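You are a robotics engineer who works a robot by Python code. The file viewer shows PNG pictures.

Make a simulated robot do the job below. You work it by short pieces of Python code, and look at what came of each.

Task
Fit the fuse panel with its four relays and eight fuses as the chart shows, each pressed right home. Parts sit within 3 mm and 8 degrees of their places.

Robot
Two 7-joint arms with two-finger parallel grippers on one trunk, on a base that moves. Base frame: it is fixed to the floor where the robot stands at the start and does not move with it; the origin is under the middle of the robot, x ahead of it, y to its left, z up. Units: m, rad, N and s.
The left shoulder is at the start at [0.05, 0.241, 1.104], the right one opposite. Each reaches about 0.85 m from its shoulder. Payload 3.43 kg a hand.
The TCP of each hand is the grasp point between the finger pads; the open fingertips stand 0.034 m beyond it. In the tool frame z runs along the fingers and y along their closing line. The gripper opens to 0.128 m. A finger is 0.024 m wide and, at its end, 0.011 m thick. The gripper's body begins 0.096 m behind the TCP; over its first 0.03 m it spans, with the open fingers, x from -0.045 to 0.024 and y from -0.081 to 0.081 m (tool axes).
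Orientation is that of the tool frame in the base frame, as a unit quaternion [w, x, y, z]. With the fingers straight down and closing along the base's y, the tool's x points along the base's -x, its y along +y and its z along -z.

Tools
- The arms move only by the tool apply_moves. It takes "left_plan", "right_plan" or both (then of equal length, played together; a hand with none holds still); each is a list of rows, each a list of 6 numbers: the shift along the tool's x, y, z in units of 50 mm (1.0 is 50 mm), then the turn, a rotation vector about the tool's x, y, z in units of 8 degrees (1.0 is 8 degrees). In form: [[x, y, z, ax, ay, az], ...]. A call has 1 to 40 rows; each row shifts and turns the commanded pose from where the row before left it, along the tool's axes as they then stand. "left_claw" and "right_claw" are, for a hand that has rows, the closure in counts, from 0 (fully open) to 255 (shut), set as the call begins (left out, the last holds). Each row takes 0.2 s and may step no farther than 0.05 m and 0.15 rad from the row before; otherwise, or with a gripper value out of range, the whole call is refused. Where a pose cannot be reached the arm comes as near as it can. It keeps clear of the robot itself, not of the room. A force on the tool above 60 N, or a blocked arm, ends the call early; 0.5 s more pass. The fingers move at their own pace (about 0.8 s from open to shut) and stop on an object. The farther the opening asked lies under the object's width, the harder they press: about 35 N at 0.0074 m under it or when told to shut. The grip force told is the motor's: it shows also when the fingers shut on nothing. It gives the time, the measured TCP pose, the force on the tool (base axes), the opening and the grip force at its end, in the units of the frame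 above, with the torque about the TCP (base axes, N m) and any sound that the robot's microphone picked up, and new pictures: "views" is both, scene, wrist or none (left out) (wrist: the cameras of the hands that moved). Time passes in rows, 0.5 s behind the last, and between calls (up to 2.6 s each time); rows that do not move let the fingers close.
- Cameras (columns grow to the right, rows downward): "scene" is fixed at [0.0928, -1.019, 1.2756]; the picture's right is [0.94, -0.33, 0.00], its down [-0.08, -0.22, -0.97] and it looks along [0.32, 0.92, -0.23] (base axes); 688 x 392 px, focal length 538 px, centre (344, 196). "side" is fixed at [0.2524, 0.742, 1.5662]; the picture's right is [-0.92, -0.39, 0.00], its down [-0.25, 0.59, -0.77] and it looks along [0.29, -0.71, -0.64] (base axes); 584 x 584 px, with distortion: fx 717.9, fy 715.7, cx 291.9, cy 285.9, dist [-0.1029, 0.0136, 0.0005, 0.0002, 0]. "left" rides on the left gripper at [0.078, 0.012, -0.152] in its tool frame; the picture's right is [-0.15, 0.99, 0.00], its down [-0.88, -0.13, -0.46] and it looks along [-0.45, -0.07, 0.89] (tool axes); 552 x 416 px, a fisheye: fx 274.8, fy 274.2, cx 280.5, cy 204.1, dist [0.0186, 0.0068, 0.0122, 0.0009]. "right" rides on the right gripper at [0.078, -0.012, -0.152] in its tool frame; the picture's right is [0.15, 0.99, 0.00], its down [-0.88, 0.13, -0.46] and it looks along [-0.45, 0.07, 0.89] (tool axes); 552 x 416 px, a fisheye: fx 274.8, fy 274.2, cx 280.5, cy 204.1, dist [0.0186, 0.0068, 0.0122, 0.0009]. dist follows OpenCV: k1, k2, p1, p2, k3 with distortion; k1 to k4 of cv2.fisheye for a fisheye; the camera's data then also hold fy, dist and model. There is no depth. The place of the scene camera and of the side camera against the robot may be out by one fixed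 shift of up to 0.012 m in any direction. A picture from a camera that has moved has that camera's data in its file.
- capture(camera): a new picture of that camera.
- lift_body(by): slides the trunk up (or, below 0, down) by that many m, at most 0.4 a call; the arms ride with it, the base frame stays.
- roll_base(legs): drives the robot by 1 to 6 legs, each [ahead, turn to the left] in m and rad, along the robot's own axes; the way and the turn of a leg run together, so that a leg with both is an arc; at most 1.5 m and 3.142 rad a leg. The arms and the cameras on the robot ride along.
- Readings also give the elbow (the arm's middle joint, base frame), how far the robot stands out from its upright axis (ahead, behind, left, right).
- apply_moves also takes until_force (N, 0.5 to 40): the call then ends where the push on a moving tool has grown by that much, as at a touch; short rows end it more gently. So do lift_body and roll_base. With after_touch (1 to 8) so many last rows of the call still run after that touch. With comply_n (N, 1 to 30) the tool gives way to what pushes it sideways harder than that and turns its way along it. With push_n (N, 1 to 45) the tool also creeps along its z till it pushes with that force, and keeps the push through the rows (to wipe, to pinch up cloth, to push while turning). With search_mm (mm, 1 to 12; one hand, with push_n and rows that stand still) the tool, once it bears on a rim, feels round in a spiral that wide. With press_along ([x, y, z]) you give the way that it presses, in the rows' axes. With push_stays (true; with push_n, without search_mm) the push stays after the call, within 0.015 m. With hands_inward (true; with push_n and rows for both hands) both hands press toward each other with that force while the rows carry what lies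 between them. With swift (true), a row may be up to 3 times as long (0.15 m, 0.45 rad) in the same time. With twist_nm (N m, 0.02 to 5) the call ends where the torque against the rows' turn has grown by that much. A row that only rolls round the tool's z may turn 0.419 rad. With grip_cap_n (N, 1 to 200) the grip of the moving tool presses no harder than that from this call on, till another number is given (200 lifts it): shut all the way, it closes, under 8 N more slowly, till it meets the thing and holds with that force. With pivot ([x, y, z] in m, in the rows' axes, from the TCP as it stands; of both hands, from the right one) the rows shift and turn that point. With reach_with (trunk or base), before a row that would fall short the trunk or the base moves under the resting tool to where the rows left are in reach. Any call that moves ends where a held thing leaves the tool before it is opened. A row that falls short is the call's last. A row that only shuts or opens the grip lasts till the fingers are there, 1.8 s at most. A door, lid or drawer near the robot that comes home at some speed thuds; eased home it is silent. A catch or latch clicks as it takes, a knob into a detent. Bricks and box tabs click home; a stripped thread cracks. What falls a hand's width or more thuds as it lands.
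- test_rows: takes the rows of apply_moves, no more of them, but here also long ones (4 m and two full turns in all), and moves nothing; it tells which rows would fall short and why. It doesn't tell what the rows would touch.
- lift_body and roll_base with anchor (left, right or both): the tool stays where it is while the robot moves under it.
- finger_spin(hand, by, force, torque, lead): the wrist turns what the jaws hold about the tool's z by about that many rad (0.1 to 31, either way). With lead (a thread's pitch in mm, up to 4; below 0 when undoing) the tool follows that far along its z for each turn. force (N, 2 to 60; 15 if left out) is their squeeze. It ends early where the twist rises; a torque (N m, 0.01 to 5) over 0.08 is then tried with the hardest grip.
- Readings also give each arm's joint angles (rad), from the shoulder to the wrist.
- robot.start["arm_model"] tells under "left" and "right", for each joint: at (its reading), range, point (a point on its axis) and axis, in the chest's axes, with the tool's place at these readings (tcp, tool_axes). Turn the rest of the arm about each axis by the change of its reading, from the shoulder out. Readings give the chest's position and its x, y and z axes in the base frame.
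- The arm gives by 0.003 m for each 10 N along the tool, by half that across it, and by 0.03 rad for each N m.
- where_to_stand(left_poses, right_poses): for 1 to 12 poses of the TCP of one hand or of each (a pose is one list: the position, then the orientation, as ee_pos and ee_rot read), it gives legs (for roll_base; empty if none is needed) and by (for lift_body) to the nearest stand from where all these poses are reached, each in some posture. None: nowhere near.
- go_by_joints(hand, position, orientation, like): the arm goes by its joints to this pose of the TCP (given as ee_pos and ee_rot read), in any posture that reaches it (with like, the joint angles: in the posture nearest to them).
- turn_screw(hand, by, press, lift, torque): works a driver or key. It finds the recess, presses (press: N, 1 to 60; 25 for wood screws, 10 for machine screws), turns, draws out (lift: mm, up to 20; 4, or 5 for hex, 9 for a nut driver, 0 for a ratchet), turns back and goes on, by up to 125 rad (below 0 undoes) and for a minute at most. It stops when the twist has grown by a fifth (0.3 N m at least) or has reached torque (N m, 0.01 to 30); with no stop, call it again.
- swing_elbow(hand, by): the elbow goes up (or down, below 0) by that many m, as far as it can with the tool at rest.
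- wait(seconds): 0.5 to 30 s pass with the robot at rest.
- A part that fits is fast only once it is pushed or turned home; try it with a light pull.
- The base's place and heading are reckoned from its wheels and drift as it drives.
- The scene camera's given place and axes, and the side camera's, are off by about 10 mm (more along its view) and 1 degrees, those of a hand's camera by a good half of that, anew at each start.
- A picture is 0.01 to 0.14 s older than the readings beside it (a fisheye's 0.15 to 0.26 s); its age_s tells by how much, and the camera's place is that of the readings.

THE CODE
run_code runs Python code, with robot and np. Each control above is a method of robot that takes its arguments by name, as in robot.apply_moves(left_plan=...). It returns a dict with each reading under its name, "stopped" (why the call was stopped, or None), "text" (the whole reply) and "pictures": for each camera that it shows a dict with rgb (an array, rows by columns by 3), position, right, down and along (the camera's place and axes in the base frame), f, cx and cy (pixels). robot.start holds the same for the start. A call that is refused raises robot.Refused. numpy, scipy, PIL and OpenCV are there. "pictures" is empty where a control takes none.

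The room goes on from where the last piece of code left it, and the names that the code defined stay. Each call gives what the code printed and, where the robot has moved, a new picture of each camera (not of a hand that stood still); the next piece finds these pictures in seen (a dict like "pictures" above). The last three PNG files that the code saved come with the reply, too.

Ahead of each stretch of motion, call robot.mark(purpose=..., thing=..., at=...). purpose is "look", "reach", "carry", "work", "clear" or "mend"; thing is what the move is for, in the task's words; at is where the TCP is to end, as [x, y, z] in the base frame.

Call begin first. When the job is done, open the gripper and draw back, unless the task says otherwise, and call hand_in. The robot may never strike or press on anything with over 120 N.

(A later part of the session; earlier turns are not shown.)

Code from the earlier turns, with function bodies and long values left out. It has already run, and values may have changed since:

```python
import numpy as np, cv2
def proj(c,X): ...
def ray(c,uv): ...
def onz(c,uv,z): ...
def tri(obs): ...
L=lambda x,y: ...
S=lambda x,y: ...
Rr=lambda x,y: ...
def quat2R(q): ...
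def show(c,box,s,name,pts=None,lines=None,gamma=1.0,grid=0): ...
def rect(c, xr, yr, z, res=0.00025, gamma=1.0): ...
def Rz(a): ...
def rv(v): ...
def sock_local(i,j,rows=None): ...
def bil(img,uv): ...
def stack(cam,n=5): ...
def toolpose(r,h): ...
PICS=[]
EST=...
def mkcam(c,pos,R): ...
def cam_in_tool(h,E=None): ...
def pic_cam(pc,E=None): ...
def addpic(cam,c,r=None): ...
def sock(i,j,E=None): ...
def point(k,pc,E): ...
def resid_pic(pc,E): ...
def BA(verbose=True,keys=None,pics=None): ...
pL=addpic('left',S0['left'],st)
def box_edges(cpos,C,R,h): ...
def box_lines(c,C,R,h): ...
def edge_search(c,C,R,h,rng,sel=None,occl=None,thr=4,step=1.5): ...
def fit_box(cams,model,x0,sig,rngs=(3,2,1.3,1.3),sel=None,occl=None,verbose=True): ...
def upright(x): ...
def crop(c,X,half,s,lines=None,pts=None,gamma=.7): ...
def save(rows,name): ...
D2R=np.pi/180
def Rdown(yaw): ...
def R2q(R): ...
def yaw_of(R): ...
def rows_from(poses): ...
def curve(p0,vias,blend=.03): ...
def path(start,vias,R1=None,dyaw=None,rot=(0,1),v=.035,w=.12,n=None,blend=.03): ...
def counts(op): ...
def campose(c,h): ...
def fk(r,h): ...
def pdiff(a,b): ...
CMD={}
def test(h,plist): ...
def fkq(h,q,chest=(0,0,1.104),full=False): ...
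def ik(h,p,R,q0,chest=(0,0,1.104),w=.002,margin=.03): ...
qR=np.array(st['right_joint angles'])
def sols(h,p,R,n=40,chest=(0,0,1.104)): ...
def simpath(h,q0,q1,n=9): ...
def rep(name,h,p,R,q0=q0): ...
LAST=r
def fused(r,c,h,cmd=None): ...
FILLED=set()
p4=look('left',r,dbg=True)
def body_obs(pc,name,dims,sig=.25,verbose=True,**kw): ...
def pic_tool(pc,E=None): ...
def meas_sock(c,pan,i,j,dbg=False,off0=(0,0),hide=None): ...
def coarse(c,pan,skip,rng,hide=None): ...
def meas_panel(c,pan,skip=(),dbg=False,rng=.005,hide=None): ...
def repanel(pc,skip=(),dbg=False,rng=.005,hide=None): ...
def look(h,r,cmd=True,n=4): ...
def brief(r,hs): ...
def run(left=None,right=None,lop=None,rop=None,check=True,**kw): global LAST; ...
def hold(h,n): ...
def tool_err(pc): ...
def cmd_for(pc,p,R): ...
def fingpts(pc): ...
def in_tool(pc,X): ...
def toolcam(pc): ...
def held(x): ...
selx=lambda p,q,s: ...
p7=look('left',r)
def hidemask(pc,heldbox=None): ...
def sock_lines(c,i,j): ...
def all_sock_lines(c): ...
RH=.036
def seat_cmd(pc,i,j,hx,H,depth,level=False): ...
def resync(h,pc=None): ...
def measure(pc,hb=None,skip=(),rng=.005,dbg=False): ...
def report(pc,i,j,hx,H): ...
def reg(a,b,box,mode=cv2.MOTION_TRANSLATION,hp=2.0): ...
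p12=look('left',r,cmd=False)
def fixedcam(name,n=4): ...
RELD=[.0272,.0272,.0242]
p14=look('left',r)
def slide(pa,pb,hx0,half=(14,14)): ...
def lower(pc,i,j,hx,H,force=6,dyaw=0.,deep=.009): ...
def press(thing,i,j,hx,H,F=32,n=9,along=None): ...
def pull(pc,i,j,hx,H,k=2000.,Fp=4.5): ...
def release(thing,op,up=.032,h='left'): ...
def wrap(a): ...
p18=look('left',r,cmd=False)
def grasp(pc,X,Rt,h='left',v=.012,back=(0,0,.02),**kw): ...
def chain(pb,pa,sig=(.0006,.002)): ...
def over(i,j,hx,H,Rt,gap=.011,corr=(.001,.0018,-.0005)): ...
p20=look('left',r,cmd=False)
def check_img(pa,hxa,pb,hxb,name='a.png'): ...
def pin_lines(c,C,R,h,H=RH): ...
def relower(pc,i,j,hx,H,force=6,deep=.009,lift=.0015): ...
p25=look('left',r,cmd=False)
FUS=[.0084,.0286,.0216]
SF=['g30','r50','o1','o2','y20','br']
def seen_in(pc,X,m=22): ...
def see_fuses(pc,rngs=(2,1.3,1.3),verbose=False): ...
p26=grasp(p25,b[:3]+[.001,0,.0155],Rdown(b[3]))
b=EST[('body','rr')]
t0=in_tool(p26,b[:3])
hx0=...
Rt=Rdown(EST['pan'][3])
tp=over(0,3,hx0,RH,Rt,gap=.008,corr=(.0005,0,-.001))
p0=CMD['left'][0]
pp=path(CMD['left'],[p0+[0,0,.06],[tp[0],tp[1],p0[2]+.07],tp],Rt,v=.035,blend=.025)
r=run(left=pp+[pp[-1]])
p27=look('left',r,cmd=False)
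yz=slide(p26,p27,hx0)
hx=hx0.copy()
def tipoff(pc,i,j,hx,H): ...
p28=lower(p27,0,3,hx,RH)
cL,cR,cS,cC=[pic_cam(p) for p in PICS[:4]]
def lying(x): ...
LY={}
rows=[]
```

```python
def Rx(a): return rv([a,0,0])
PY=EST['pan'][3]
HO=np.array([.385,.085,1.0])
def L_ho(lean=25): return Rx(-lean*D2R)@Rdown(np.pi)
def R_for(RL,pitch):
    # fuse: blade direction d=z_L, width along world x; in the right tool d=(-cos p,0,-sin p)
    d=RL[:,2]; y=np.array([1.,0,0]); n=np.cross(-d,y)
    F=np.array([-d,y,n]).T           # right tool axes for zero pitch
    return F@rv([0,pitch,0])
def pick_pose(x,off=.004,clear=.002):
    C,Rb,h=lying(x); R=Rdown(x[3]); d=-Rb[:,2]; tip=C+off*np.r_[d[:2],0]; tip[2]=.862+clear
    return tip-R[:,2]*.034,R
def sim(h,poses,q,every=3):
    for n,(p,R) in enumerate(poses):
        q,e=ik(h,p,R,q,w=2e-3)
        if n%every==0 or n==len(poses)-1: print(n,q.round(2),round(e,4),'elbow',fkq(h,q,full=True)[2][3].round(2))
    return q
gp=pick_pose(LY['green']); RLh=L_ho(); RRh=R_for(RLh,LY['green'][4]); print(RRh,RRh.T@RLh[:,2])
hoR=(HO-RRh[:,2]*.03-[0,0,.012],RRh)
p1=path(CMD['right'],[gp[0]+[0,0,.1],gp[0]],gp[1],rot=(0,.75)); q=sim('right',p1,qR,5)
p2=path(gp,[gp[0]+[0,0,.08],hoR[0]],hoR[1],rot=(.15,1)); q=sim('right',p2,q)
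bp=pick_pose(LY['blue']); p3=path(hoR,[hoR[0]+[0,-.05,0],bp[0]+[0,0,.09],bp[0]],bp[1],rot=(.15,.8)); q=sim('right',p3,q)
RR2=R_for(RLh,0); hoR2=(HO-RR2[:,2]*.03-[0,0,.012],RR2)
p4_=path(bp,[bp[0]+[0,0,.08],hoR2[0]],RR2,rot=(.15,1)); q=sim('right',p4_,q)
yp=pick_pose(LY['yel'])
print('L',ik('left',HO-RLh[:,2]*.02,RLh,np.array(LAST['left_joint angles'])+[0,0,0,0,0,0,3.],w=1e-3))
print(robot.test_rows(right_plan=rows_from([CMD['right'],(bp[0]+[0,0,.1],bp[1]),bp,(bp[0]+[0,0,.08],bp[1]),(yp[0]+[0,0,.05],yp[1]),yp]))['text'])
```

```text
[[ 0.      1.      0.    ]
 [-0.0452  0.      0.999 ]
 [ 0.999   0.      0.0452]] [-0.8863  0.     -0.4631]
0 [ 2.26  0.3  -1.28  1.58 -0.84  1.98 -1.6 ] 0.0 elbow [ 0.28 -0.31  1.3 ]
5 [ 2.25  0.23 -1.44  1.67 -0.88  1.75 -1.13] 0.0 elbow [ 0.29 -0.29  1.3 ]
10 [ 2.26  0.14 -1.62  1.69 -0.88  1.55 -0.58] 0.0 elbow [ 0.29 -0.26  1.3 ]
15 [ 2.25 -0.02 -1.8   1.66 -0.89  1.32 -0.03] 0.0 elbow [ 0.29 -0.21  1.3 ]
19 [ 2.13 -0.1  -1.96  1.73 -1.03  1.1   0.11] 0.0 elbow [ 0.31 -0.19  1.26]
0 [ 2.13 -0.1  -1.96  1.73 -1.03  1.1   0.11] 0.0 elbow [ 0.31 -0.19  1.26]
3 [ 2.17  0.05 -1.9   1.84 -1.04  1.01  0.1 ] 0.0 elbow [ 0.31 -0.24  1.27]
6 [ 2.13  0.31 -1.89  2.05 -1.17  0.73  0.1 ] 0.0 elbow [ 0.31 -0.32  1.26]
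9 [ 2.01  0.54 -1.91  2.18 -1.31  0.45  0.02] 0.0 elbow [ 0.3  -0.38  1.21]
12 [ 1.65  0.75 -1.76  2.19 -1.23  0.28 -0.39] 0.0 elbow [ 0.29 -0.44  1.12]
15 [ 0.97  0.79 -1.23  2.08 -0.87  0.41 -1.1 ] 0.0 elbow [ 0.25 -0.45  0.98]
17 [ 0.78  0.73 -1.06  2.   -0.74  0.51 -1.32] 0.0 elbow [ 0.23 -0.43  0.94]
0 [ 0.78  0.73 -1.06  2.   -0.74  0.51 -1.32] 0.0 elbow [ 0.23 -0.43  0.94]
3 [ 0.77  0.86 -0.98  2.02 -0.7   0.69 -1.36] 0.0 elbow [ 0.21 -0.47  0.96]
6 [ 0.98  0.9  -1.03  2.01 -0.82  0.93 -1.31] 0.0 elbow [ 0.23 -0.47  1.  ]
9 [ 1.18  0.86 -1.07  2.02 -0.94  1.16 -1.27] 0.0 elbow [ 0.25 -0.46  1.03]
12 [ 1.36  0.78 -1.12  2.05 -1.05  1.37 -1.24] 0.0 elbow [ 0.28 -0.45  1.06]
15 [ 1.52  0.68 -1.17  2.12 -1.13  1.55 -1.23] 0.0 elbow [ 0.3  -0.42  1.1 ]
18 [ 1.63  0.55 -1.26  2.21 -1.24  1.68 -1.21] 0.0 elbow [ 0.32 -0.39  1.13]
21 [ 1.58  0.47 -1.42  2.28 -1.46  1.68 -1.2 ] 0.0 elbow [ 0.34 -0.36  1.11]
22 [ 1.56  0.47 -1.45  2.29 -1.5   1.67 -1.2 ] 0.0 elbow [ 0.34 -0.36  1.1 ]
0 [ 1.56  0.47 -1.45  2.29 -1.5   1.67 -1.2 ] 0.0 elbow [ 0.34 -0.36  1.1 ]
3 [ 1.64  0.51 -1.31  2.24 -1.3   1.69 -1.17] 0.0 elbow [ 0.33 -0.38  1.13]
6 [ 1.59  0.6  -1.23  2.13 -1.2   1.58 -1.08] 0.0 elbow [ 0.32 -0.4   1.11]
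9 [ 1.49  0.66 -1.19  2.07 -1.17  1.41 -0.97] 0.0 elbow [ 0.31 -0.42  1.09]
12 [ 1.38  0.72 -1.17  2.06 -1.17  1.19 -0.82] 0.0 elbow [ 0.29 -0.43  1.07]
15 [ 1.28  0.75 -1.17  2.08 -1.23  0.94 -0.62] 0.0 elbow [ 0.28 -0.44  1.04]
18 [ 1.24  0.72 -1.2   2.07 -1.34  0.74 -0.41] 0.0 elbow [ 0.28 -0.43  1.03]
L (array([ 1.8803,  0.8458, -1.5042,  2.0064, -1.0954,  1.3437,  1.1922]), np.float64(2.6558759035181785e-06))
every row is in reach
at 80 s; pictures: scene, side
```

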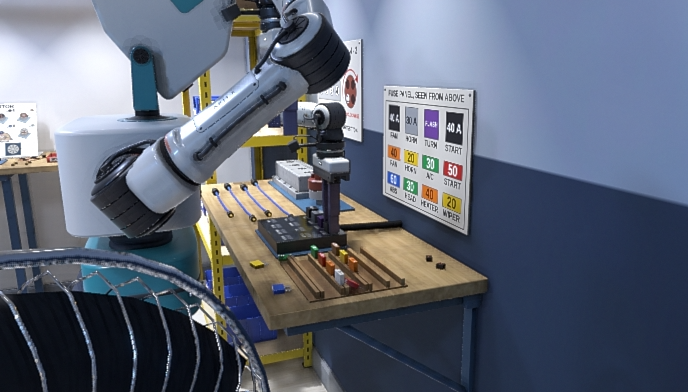

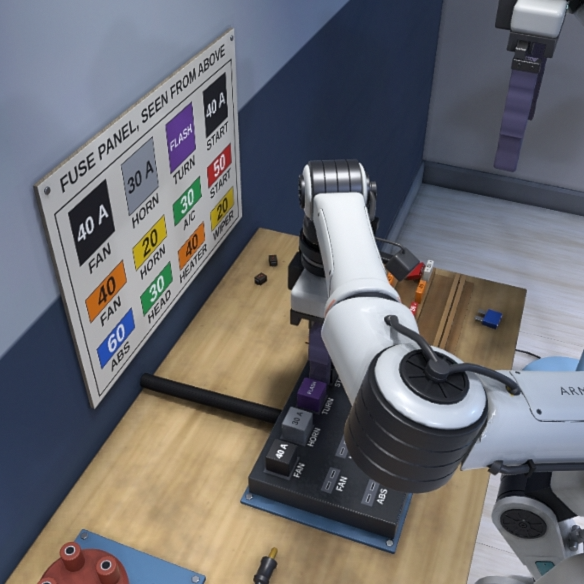

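```python
def spheres(h,q,op):
    p,R,pts,ax=fkq(h,q,full=True); S_=[]
    for a,b,rad in((pts[1],pts[3],.06),(pts[3],pts[5],.05),(pts[5],p-R[:,2]*.15,.05)):
        S_+=[(x,rad) for x in np.linspace(a,b,7)]
    S_+=[(p+R@[-.01,y,-.118],.04) for y in(-.05,-.025,0,.025,.05)]
    S_+=[(p+R@[.088,0,-.168],.032)]
    S_+=[(p+R@[0,s*(op/2+.008),z],.014) for s in(-1,1) for z in np.linspace(-.09,.025,6)]
    return np.array([s[0] for s in S_]),np.array([s[1] for s in S_])
def clearance(pl,pr,lop=.04,rop=.045,verbose=True):
    n=max(len(pl),len(pr)); pl=list(pl)+[pl[-1]]*(n-len(pl)); pr=list(pr)+[pr[-1]]*(n-len(pr))
    ql=np.array(LAST['left_joint angles']); qr=np.array(LAST['right_joint angles']); out=[]
    for a,b in zip(pl,pr):
        ql,e1=ik('left',*a,ql); qr,e2=ik('right',*b,qr)
        A,ra=spheres('left',ql,lop); B,rb=spheres('right',qr,rop)
        D=np.linalg.norm(A[:,None]-B[None],axis=2)-ra[:,None]-rb[None]; out.append(D.min())
    print('clear',np.round(out,2),'\nql',ql.round(2),'qr',qr.round(2)); return out
HO=np.array([.385,.085,1.02])
l0=(CMD['left'][0]+[0,0,.032],CMD['left'][1])
WAIT=(np.array([.42,.27,1.04])-RLh[:,2]*.034,RLh)
pl=path(l0,[l0[0]+[0,.01,.03],WAIT[0]],RLh,dyaw=np.pi-PY,rot=(.05,1),w=.135)
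gp=pick_pose(LY['green'],off=.003,clear=.004); gh=gp[0]+[0,0,.032]
pr=hold('right',6)+path(CMD['right'],[gh+[0,-.005,.09],gh],gp[1],rot=(0,.8))[1:]
print(len(pl),len(pr)); o=clearance(pl,pr)
```

```text
27 25
clear [0.13 0.13 0.13 0.12 0.11 0.11 0.11 0.11 0.09 0.08 0.07 0.07 0.07 0.08 0.09 0.1  0.11 0.1  0.09 0.08 0.06 0.05 0.06 0.07 0.07 0.08 0.08] 
ql [ 2.32  1.14 -1.96  1.69 -0.86  1.6   0.59] qr [ 2.18 -0.08 -1.91  1.71 -0.97  1.17  0.08]
at 80 s; pictures: none, as the robot has not moved
```

```python
FILLED.add((0,3)); release('black 40 A relay',.038)
robot.mark(purpose='reach',thing='lying green 30 fuse',at=gp[0].tolist())
pl=path(CMD['left'],[CMD['left'][0]+[0,.01,.03],WAIT[0]],RLh,dyaw=np.pi-PY,rot=(.05,1),w=.135)
pr=hold('right',7)+path(CMD['right'],[gh+[0,-.005,.09],gh],gp[1],rot=(0,.8))[1:]
r=run(left=pl,right=pr,lop=.022,rop=.044)
p31=look('right',r,cmd=False); p32=look('left',r,cmd=False)
```

```text
left t 81.6 pos [0.4564, 0.1561, 0.9667] F [-0.3, -0.7, -0.7] M [-0.02, 0.02, 0.01] open 0.0381 grip 0.0 q [ 1.88  0.64 -1.67  1.73 -1.31  1.62 -2.03] chest z 1.1035
  >> None ["left joints allow a turn about the tool's z of: [0.873, -5.411]"]
Traceback (most recent call last):
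  File "code51", line 6, in <module>
    r=run(left=pl,right=pr,lop=.022,rop=.044)
RuntimeError: right hand would fall short: row 8, 9, 10, 11, 12, 13, 14, 15, 16, 17, 18, 19, 20, 21, 22, 23 (row 8: the arm would meet the robot's body; short by 0.008 m and 0.035 rad; another posture of the arm reaches the last pose; with reach_with the robot looks for a place from which the rows are in reach)
at 82 s; pictures: scene, left, side
```

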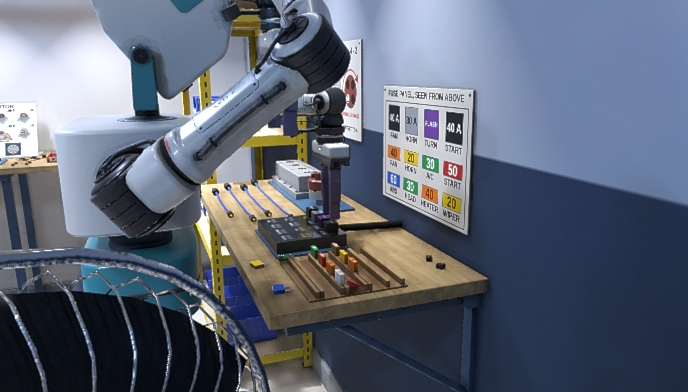

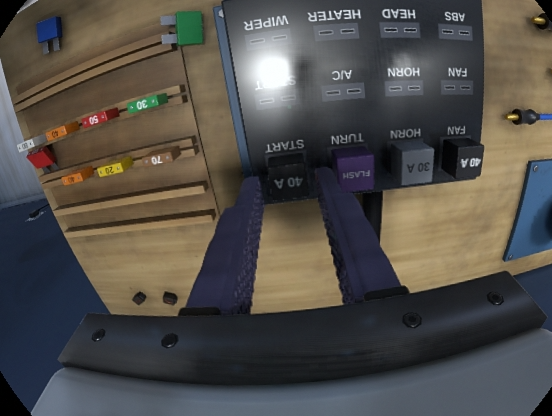

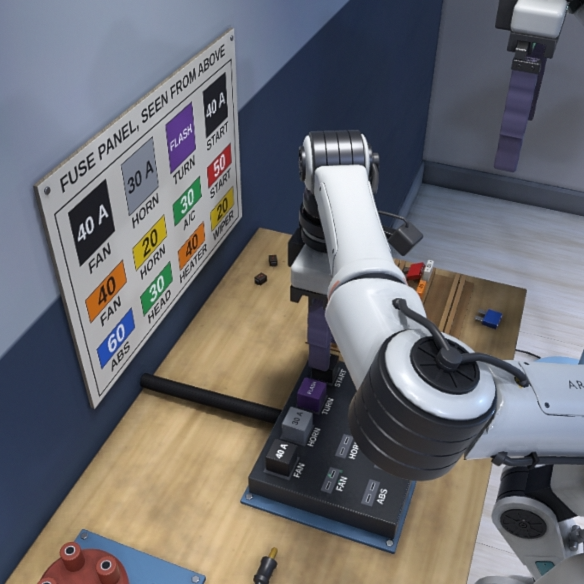

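```python
def test2(left=None,right=None):
    pl={h:list(p) for h,p in(('left',left),('right',right)) if p is not None}; n=max(len(p) for p in pl.values())
    for h in pl: pl[h]+=[pl[h][-1]]*(n-len(pl[h]))
    t=robot.test_rows(**{h+'_plan':rows_from(p) for h,p in pl.items()})['text']; print(n,t); return t
p0=CMD['right'][0]
for name,vias,rot in(('a',[p0+[.01,0,-.11],gh+[0,-.005,.07],gh],(.25,.9)),('b',[p0+[.04,0,-.08],gh+[.01,-.02,.08],gh],(.2,.9)),('c',[p0+[.02,0,-.16],gh+[0,-.005,.05],gh],(.35,.92))):
    pr=path(CMD['right'],vias,gp[1],rot=rot,v=.04,w=.135,blend=.05)
    print(name); test2(right=pr); test2(left=pl,right=hold('right',4)+pr[1:])
test2(left=pl)
```

```text
a
19 every row is in reach
27 every row is in reach
b
18 every row is in reach
27 every row is in reach
c
19 every row is in reach
27 every row is in reach
27 every row is in reach
at 82 s; pictures: scene, side
```

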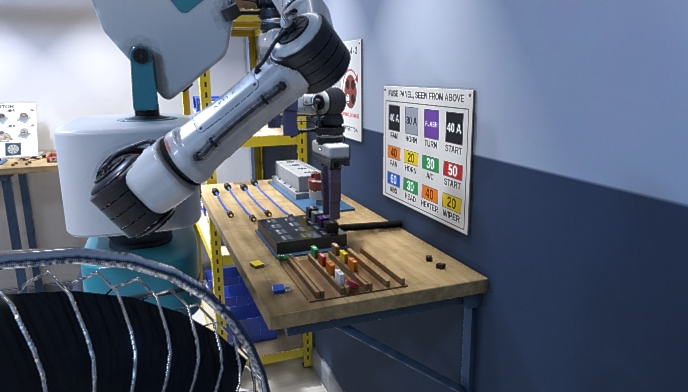

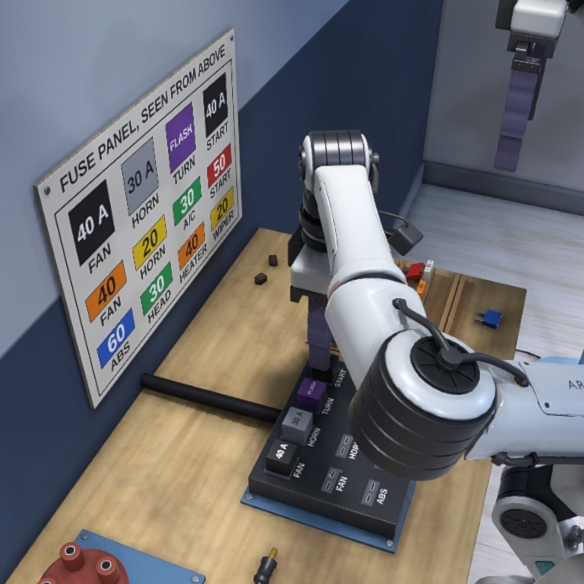

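```python
pr=hold('right',8)+path(CMD['right'],[p0+[.03,0,-.10],gh+[.005,-.012,.075],gh],gp[1],rot=(.22,.9),v=.04,w=.135,blend=.05)[1:]
o=clearance(pl,pr); assert min(o)>.035
r=run(left=pl,right=pr,lop=.022,rop=.044)
p31=look('right',r,cmd=False); p32=look('left',r,cmd=False)
```

```text
clear [0.13 0.13 0.13 0.12 0.11 0.11 0.11 0.11 0.12 0.12 0.1  0.09 0.09 0.09 0.1  0.11 0.12 0.11 0.11 0.11 0.09 0.08 0.07 0.07 0.08 0.08 0.08] 
ql [ 2.32  1.14 -1.95  1.69 -0.86  1.6   0.59] qr [ 2.12 -0.06 -1.85  1.71 -1.04  1.23  0.12]
left t 87.2 pos [0.4219, 0.2851, 1.0695] F [0.1, -0.3, -0.3] M [0.01, 0.03, -0.02] open 0.0215 grip 0.2 q [ 2.29  1.14 -1.92  1.68 -0.87  1.61  0.59] chest z 1.1036
right t 87.2 pos [0.3267, 0.0815, 0.9315] F [0.5, -0.3, -0.4] M [0.0, -0.01, 0.01] open 0.0437 grip 0.1 q [ 2.21 -0.09 -1.94  1.71 -0.93  1.14  0.05] chest z 1.1036
  >> None ["left joints allow a turn about the tool's z of: [3.665, -2.618]", "right joints allow a turn about the tool's z of: [1.745, -3.142]"]
pic 31 read [ 0.9 -1.2 -0.5  3.   2.7  1.7] cam [ 0.3 -0.7  0.9  1.9  1.5  1.1] fk [ 0.4 -1.2 -0.9  3.   0.6  2.5]
pic 32 read [ 1.9  0.7 -1.3 -1.2  2.  -0.4] cam [ 0.8  0.3 -2.4 -0.7  0.3  4.1] fk [ 0.2  1.  -1.8 -1.6 -0.4  0.8]
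at 87 s; pictures: scene, right, left, side
```

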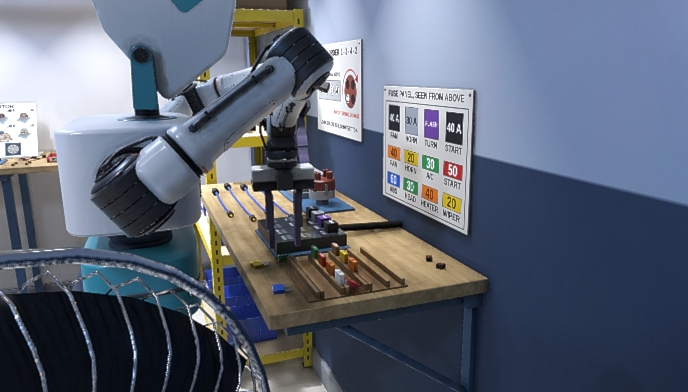

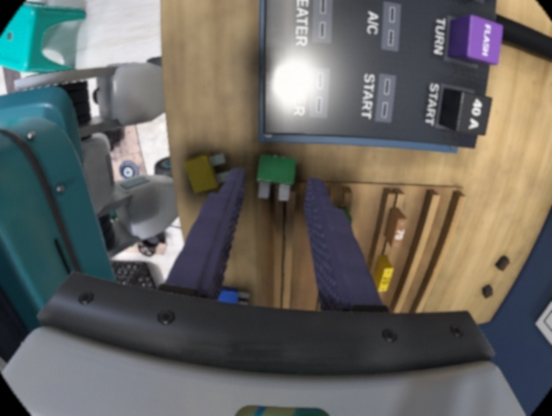

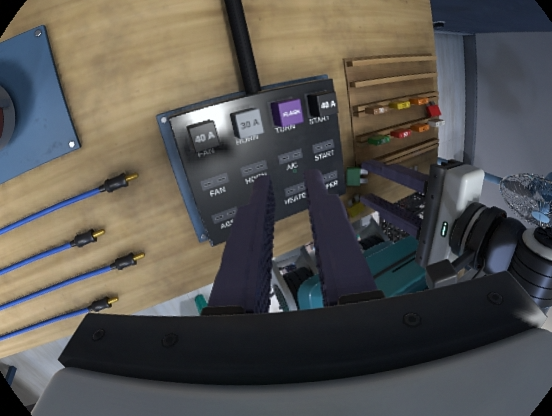

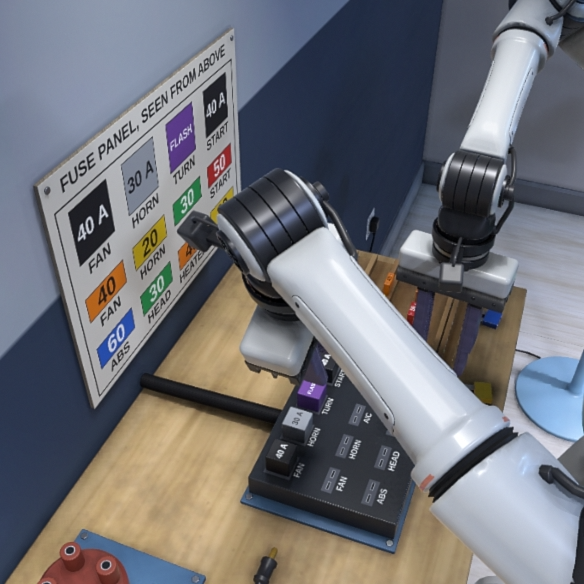

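```python
measure(p31,rng=.007); measure(p32,rng=.007)
for j in range(4):
    k=('body','S%d'%j); EST[k]=np.r_[sock(0,j)+[0,0,.0244],EST['pan'][3]]
for j in(2,3): body_obs(p31,'S%d'%j,RELD,sig=.35,rngs=(2.5,1.5))
for pc,js in((p32,(0,1,2,3)),(p27,(0,1,2)),(p20,(0,1)),(p12,(1,)),(p14,(1,))):
    for j in js: body_obs(pc,'S%d'%j,RELD,sig=.35,rngs=(2,1.3))
SD=BA()
for j in range(4): print((EST[('body','S%d'%j)][:3]-sock(0,j))*1e3)
c=pic_cam(p31)
show(c,(200,130,350,240),9,'a.png',pts=proj(c,fingpts(p31)),lines=box_lines(c,*lying(LY['green'])),gamma=.6)
print(pdiff(pic_tool(p31),p31['pose']))
```

```text
sockets [(1, 3), (2, 3)] rms 0.29
sockets [(1, 0), (1, 1), (1, 2), (1, 3), (2, 2)] rms 0.68
S2 31 [-0.4 -0.6  0.  -6.7]
S3 31 [-1.1  0.1 -0.   1.9]
S0 32 [-0.4 -0.6 -0.  59.4]
S1 32 [  0.    0.2  -0.  -16. ]
S2 32 [ -0.2   0.2  -0.  -15.5]
S3 32 [-0.3  0.  -0.  -7.5]
S0 27 [ -0.2  -0.2  -0.  -11.8]
S1 27 [-0.1  0.2  0.   0.2]
S2 27 [  0.    0.4   0.  -17.1]
S0 20 [ 0.1  0.  -0.  -6.5]
S1 20 [ -0.1   0.    0.  -11.8]
S1 12 [ -0.4  -0.   -0.  -10. ]
S1 14 [0.3 0.  0.  8. ]
pan [452.7 229.3 898.5  31.7] +- [0.4 0.5 1.1 1.8]
grid [  50.  -58. -104.] +- [0.1 0.1 0.1]
fing [64.9 32.1] +- [0.2 1. ]
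left [-2.6 -4.5  7.3  9.4 10.3 -3.2] +- [0.2 0.2 1.  0.7 0.8 2.2]
right [ 2.6  3.2  3.6 -7.4 -2.5 12.9] +- [0.8 0.9 1.2 3.5 3.3 3.2]
side [ 4.5  7.8  0.9 -4.5  5.5 -1. ] +- [1.6 1.1 1.8 1.5 1.6 1.9]
scene [-1.4 -5.5 -4.7 12.8 13.8  7.7] +- [4.3 4.  4.9 3.7 4.9 3.4]
dqleft [ 2.3 -0.9  2.2 -0.3  3.8  2.9 -0.6] +- [1.5 1.  1.3 1.5 1.1 1.2 2.3]
dqright [-1.2 -0.1 -0.8  0.3 -1.5  0.6 -0. ] +- [2.2 2.3 2.  2.2 2.2 2.3 2.7]
rms [(0, 'l', 0.58), (1, 'r', 0.7), (2, 's', 0.44), (3, 's', 0.46), (4, 'l', 0.49), (5, 'l', 0.58), (6, 'l', 0.38), (7, 'l', 0.25), (8, 'l', 0.43), (9, 'l', 0.47), (10, 'l', 0.35), (11, 'l', 0.42), (12, 'l', 0.33), (13, 'l', 0.19), (14, 'l', 0.57), (15, 'l', 0.57), (16, 'l', 0.64), (17, 'l', 0.58), (18, 'l', 0.47), (19, 'l', 0.29), (20, 'l', 0.36), (21, 'l', 0.41), (22, 'l', 0.34), (23, 'l', 0.29), (24, 'l', 0.29), (25, 'l', 0.25), (26, 'l', 0.36), (27, 'l', 0.42), (28, 'l', 0.17), (29, 'l', 0.17), (30, 'l', 0.17), (31, 'r', 0.49), (32, 'l', 0.55)]
[-0.2941 -0.4462 24.9263]
[-0.0398  0.018  24.4666]
[-0.0816  0.0264 24.364 ]
[-0.5337  0.1358 24.1737]
[ 0.1 -0.2 -0.8 -1.7 -0.1  0.5]
at 87 s; pictures: a.png
```

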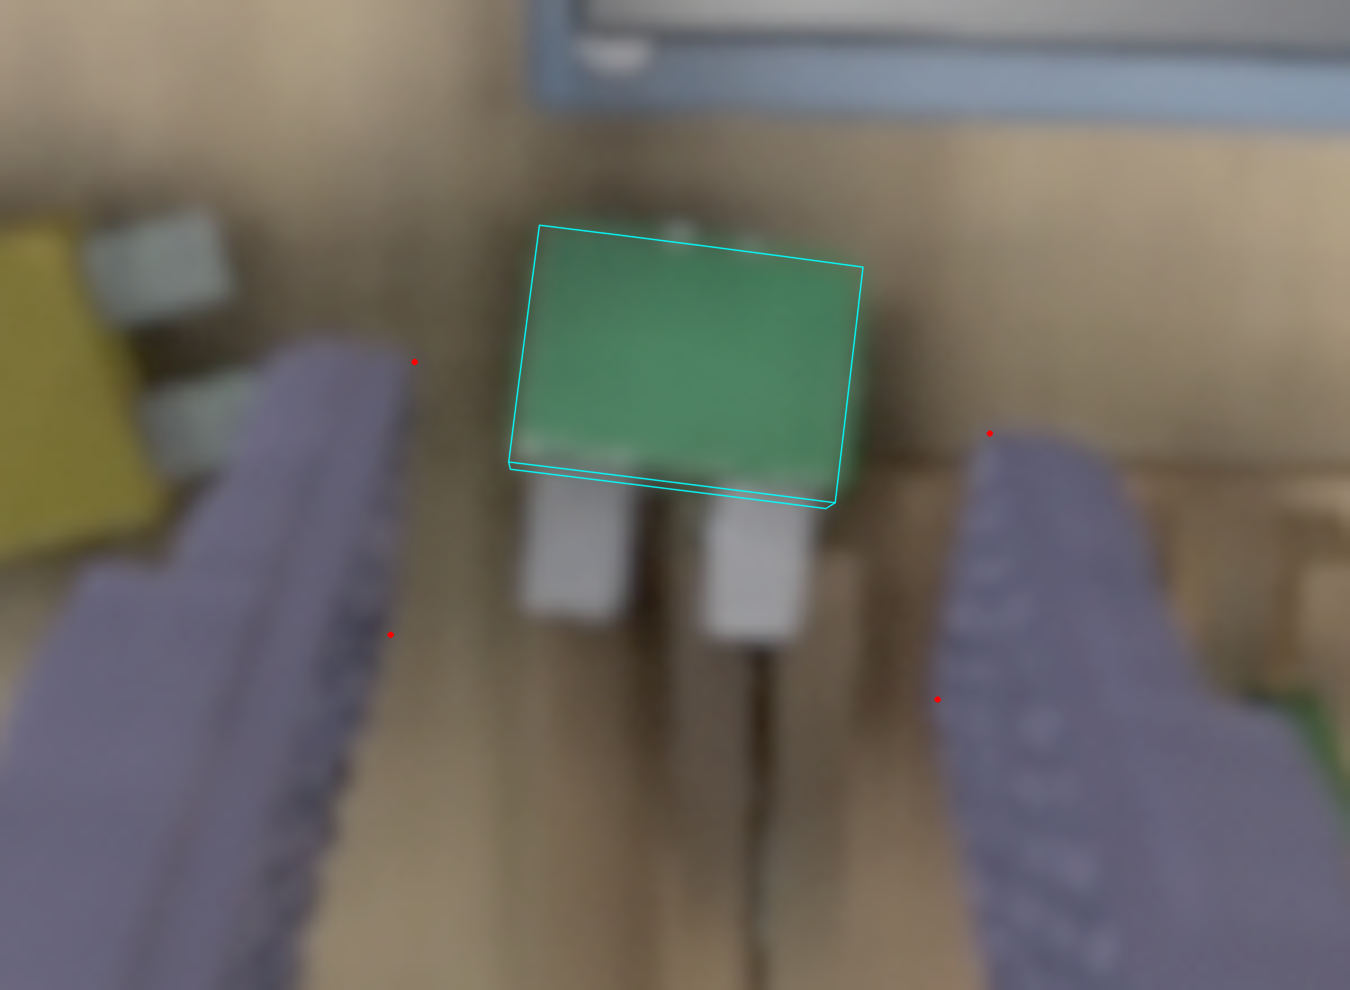

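```python
for k,u in {(1,-1):(200+412/9-.5,130+360/9-.5),(1,1):(200+985/9-.5,130+432/9-.5),(-1,1):(200+929/9-.5,130+695/9-.5)}.items(): p31['obs'][('f',*k,31)]=np.r_[u,.8]
BA(False)
x=fit_box([pic_cam(p) for p in(pL,p20,p27,p7)],lying,[*LY['green'][:5],*FUS],[.002,.002,.002,.05,.1,.0003,.0003,.0003],rngs=(2,1.3,1.3))
x2=fit_box([pic_cam(p31)],lying,[*x[:5],*FUS],[.002,.002,1e-4,.05,1e-3,.0003,.0005,.0005],rngs=(2,1.5)); LY['green']=x2
gp=pick_pose(x2,off=.001,clear=.005)
tp,tR=cmd_for(p31,*gp); print(tp-CMD['right'][0])
r=run(right=path(CMD['right'],[tp+[0,0,.018],tp],tR,v=.008),until_force=5)
assert not r['stopped']
r=run(right=hold('right',3),rop=0.,check=False)
p33=look('right',r,cmd=False); measure(p33); body_obs(p33,'S3',RELD,sig=.35,rngs=(3,1.5)); BA(False)
c=pic_cam(p33)
show(c,(200,130,350,240),9,'a.png',pts=proj(c,fingpts(p33)),lines=box_lines(c,*lying(LY['green'])),gamma=.6)
```

```text
fit [  326.1    85.5   872.2 -1662.2   481.8     7.5    29.     21.3] sd [ 0.1  0.1  0.2  4.4 11.3  0.4  0.1  0.1] n [69, 102, 114, 67] rms px 0.48
fit [  326.4    86.5   872.2 -1660.8   481.7     8.2    29.3    21.2] sd [0.1 0.1 0.1 8.9 1.  0.4 0.1 0.2] n [105] rms px 0.44
[-0.      0.0041 -0.0304]
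right t 89.0 pos [0.3254, 0.086, 0.902] F [0.1, 0.2, 0.0] M [0.02, 0.02, -0.01] open 0.0437 grip 0.1 q [ 2.19 -0.13 -2.    1.72 -0.95  1.06  0.07] chest z 1.1033
  >> None ["right joints allow a turn about the tool's z of: [1.047, -3.142]"]
right t 90.4 pos [0.3256, 0.0872, 0.9021] F [0.1, -0.5, -1.1] M [0.0, -0.04, 0.02] open 0.0281 grip 34.8 q [ 2.19 -0.13 -2.    1.72 -0.95  1.06  0.07] chest z 1.1033
  >> None ["right joints allow a turn about the tool's z of: [1.047, -3.142]"]
pic 33 read [-0.2  0.5  0.5  3.8  1.7  0.8] cam [ 0.4 -0.9  0.2  4.9  2.5 -4.6] fk [-0.5 -1.3 -0.   3.1  1.8 -1. ]
sockets [(1, 3), (2, 3)] rms 0.5
S3 33 [ 0.   0.1 -0.  -1.5]
at 90 s; pictures: scene, right, side, a.png
```

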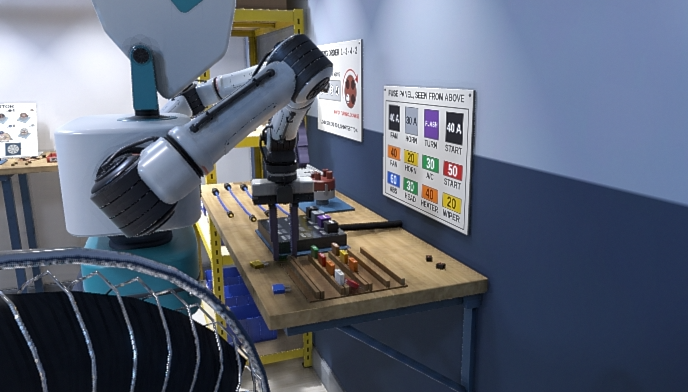

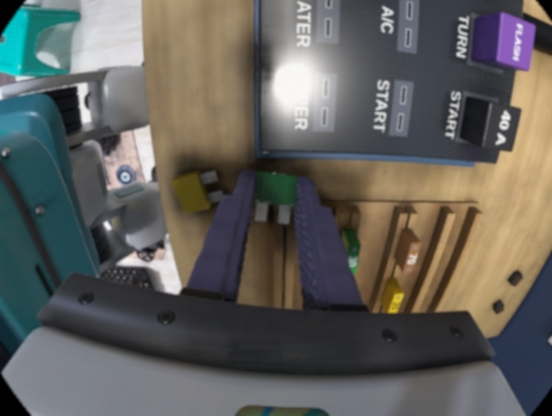

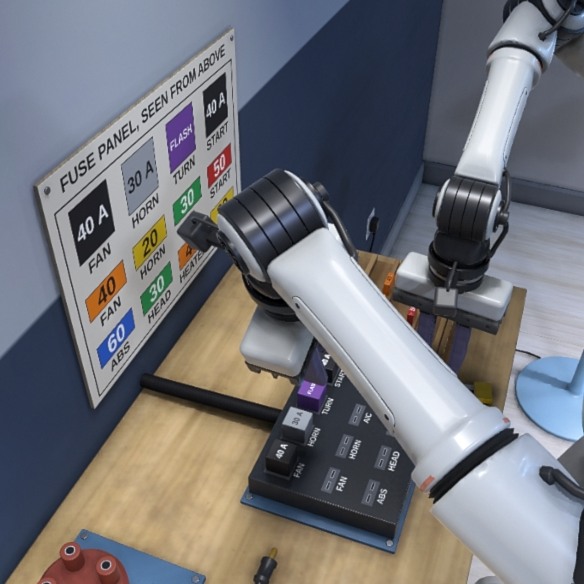

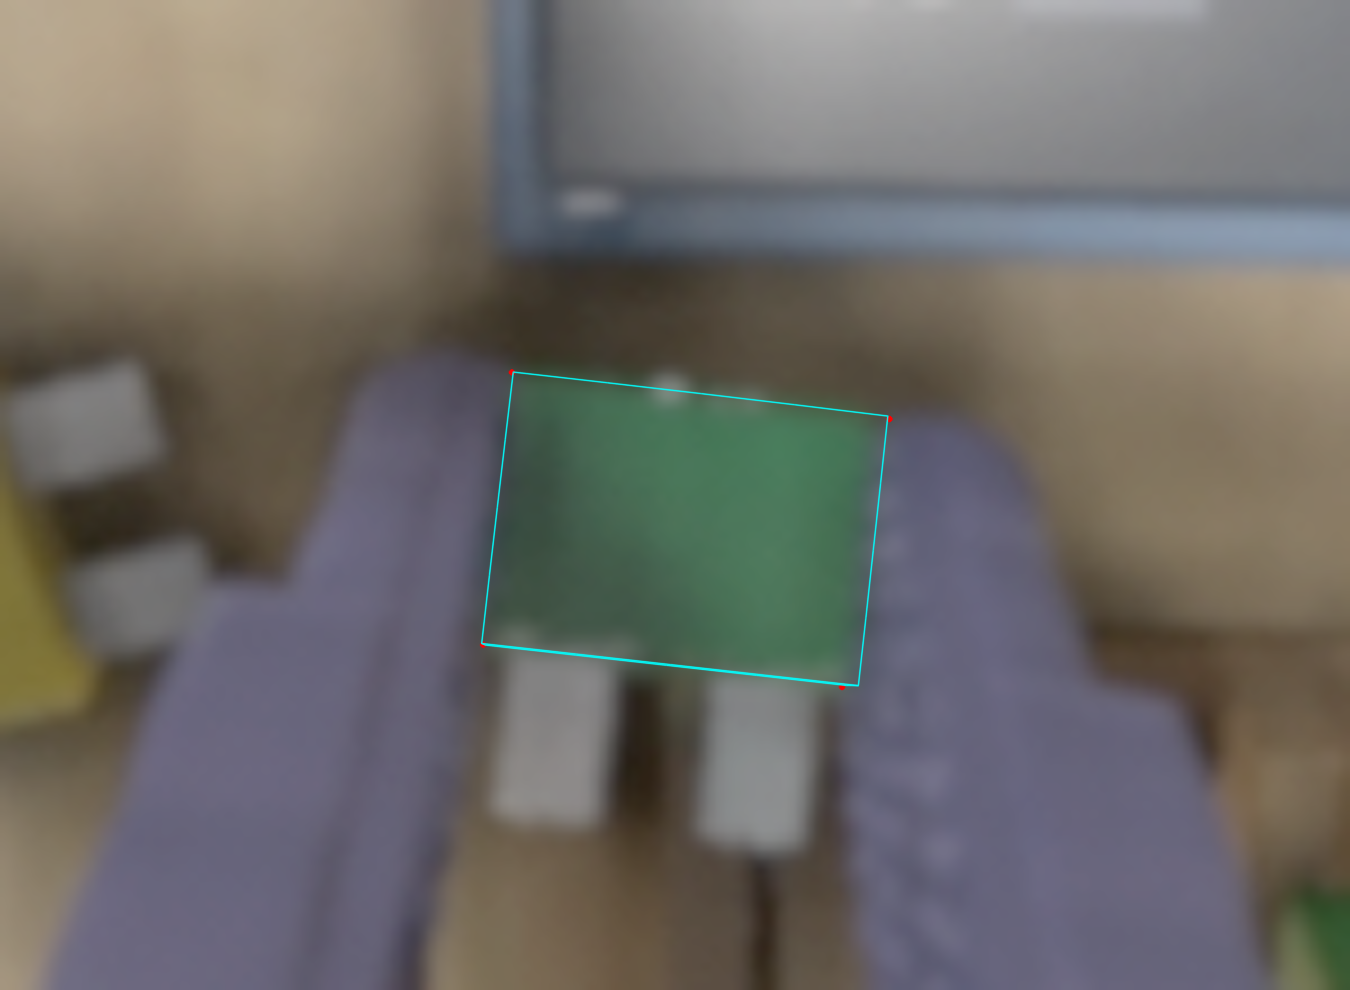

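```python
def fuse_in_tool(pc,x):
    C,Rb,h=lying(x); p,R=pic_tool(pc); C=(C-p)@R; Rb=R.T@Rb
    # the fingers centre it and square it
    pit=np.arctan2(Rb[2,2],Rb[0,2]); return np.array([C[0],0,C[2]]),pit
def fuseR(x):  # centre in the right tool, pitch, roll about the thickness, sizes
    pit=x[3]; z=np.array([np.cos(pit),0,np.sin(pit)]); y=np.array([0,1.,0])
    return np.array(x[:3]),np.array([np.cross(y,z),y,z]).T@rv([x[4],0,0]),np.array(x[5:8])/2
C_,pit=fuse_in_tool(p33,LY['green']); print(C_,np.degrees(pit))
fr=fit_box([toolcam(p33)],fuseR,[*C_,pit,0,*FUS],[.001,.001,.0002,.005,.005,.0002,.0005,.0005],rngs=(2,1.5))
def handover_plan(fr,gap=.016,lean=25):
    RL=L_ho(lean); RR=R_for(RL,fr[3]); C,Rb,h=fuseR(fr); top=C+Rb[:,2]*.0108
    return (HO-RR@top,RR),(HO-RL[:,2]*(.034+gap),RL)
tR_,tL_=handover_plan(fr)
p0=CMD['right'][0]
pr=path(CMD['right'],[p0+[0,0,.075],tR_[0]],tR_[1],rot=(.14,1),w=.13)
pl=hold('left',len(pr)-12)+path(CMD['left'],[tL_[0]-tL_[1][:,2]*.05,tL_[0]],tL_[1],n=12,blend=.04)[1:]
test2(pl,pr); o=clearance(pl,pr,.022,.028)
```

```text
[0.0012 0.     0.0299] 27.681577486927164
fit [  1.3  -0.7  29.8 482.6   1.3   8.4  29.9  21.6] sd [0.1 0.1 0.2 4.8 4.3 0.2 0.2 0.1] n [116] rms px 0.48
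18 every row is in reach
clear [0.07 0.08 0.09 0.11 0.12 0.14 0.15 0.16 0.14 0.12 0.11 0.1  0.08 0.07 0.06 0.04 0.03 0.02] 
ql [ 2.3   0.83 -1.88  1.93 -0.81  1.26  1.02] qr [ 0.85  0.76 -1.08  2.03 -0.71  0.49 -1.29]
at 90 s; pictures: scene, side
```

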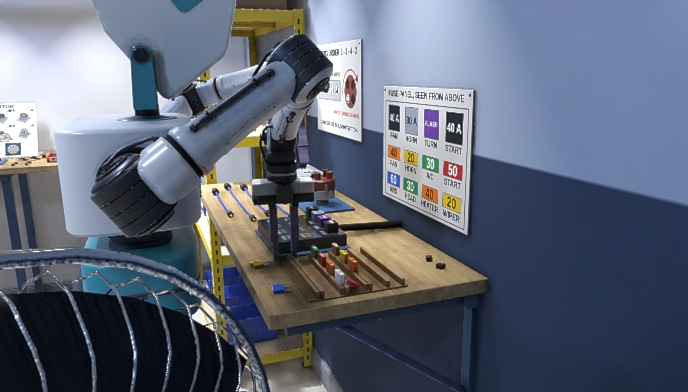

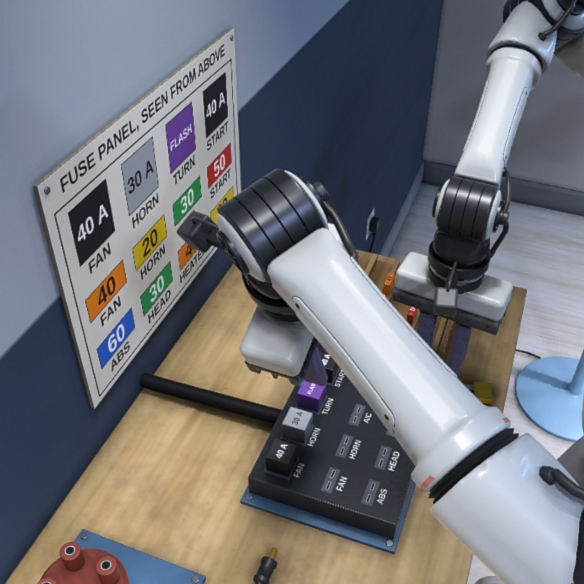

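```python
robot.mark(purpose='carry',thing='green 30 fuse, to pass it upright to the left hand',at=tR_[0].tolist())
pl=[pl[0]]*2+pl
r=run(left=pl,right=pr)
p34=look('right',r,cmd=False); p35=look('left',r,cmd=False)
```

```text
left t 94.7 pos [0.3837, 0.1072, 1.0628] F [-0.1, 0.8, -0.1] M [-0.04, 0.0, 0.0] open 0.0215 grip 0.0 q [ 2.31  0.83 -1.89  1.94 -0.81  1.25  1.02] chest z 1.1041
right t 94.7 pos [0.385, 0.0511, 1.0077] F [0.2, 0.6, -0.8] M [0.0, -0.02, -0.03] open 0.0281 grip 35.2 q [ 0.85  0.76 -1.08  2.03 -0.71  0.48 -1.28] chest z 1.1041
  >> None ["left joints allow a turn about the tool's z of: [4.189, -2.443]", "right joints allow a turn about the tool's z of: [5.76, -2.094]"]
pic 34 read [-0.7  0.4  0.1  2.7 -0.8 -7. ] cam [-0.3 -0.9  0.2  1.4  1.5 -3.2] fk [-0.7  0.8  1.5  2.6 -2.1 -2.4]
pic 35 read [-1.3  1.1 -2.5 -1.2  0.   0. ] cam [-0.5 -0.3 -1.5 -2.   0.7  3.6] fk [-1.3  0.9  1.1 -3.2 -1.7  1.9]
at 95 s; pictures: scene, right, left, side
```

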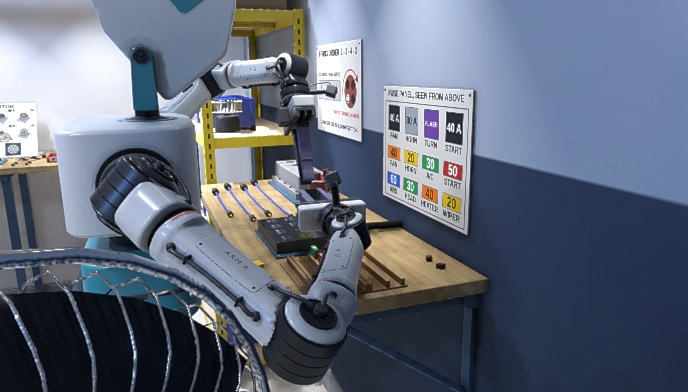

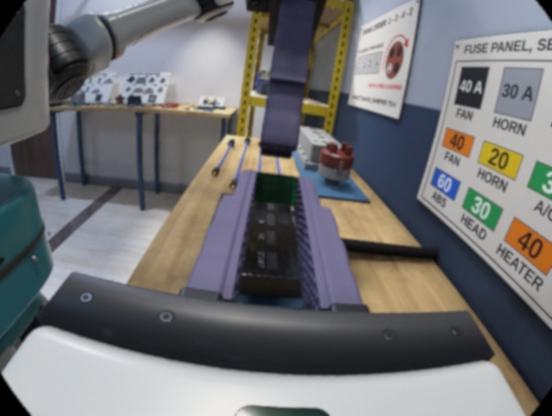

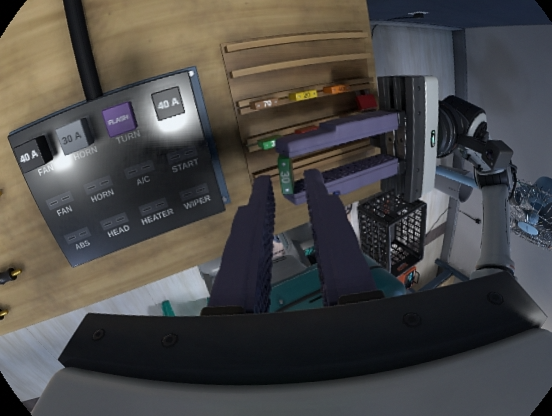

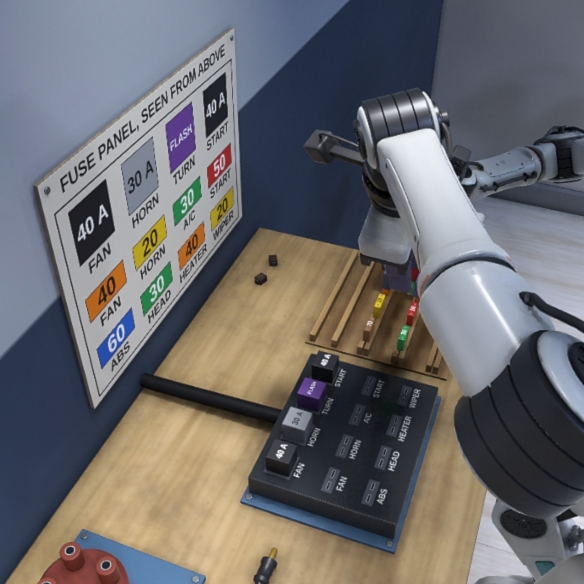

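```python
measure(p35)
def blade_lines(c,C,R,h):
    o=[]
    for s in(-1,1):
        o.append(proj(c,C+np.array([[0,s*.0041,-.0108],[0,s*.0041,-.0235],[0,s*.0122,-.0235],[0,s*.0122,-.0108]])@R.T))
    return o
def finger_lines(c,pc):
    p,R=pic_tool(pc); op=pc['r'][pc['cam']+'_opening']/2+EST['fing'][0]-.064; zt=EST['fing'][1]; o=[]
    for s in(-1,1):
        for y in(op,op+.009):
            o.append(proj(c,p+np.array([[-.012,s*y,.008],[-.012,s*y,zt],[.012,s*y,zt],[.012,s*y,.008]])@R.T))
    return o
def world_fuse(pc,fr):
    p,R=pic_tool(pc); C,Rb,h=fuseR(fr); return p+R@C,R@Rb,h
def ho_img(pR_,pL_,fr,name='a.png'):
    W=world_fuse(pR_,fr); cr,cl=pic_cam(pR_),pic_cam(pL_)
    save([[crop(cr,W[0]+W[1][:,2]*.012,40,9,box_lines(cr,*W)+blade_lines(cr,*W)+finger_lines(cr,pL_),gamma=.55),crop(cl,W[0],40,9,box_lines(cl,*W)+finger_lines(cl,pR_),gamma=.5)],
          [crop(cr,W[0]+W[1][:,2]*.012,40,9,gamma=.55),crop(cl,W[0],40,9,gamma=.5)]],name)
    p,R=pic_tool(pL_); print('head in left tool',((W[0]+W[1][:,2]*.0108-p)@R*1e3).round(1),'axes',(R.T@W[1]).round(3).tolist())
ho_img(p34,p35,fr)
```

```text
sockets [(1, 0), (1, 1), (1, 2), (2, 0), (2, 1), (2, 2), (2, 3)] rms 0.52
head in left tool [ 1.  -0.2 50.6] axes [[-0.002, 1.0, -0.0], [1.0, 0.002, 0.004], [0.004, -0.0, -1.0]]
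at 95 s; pictures: a.png
```

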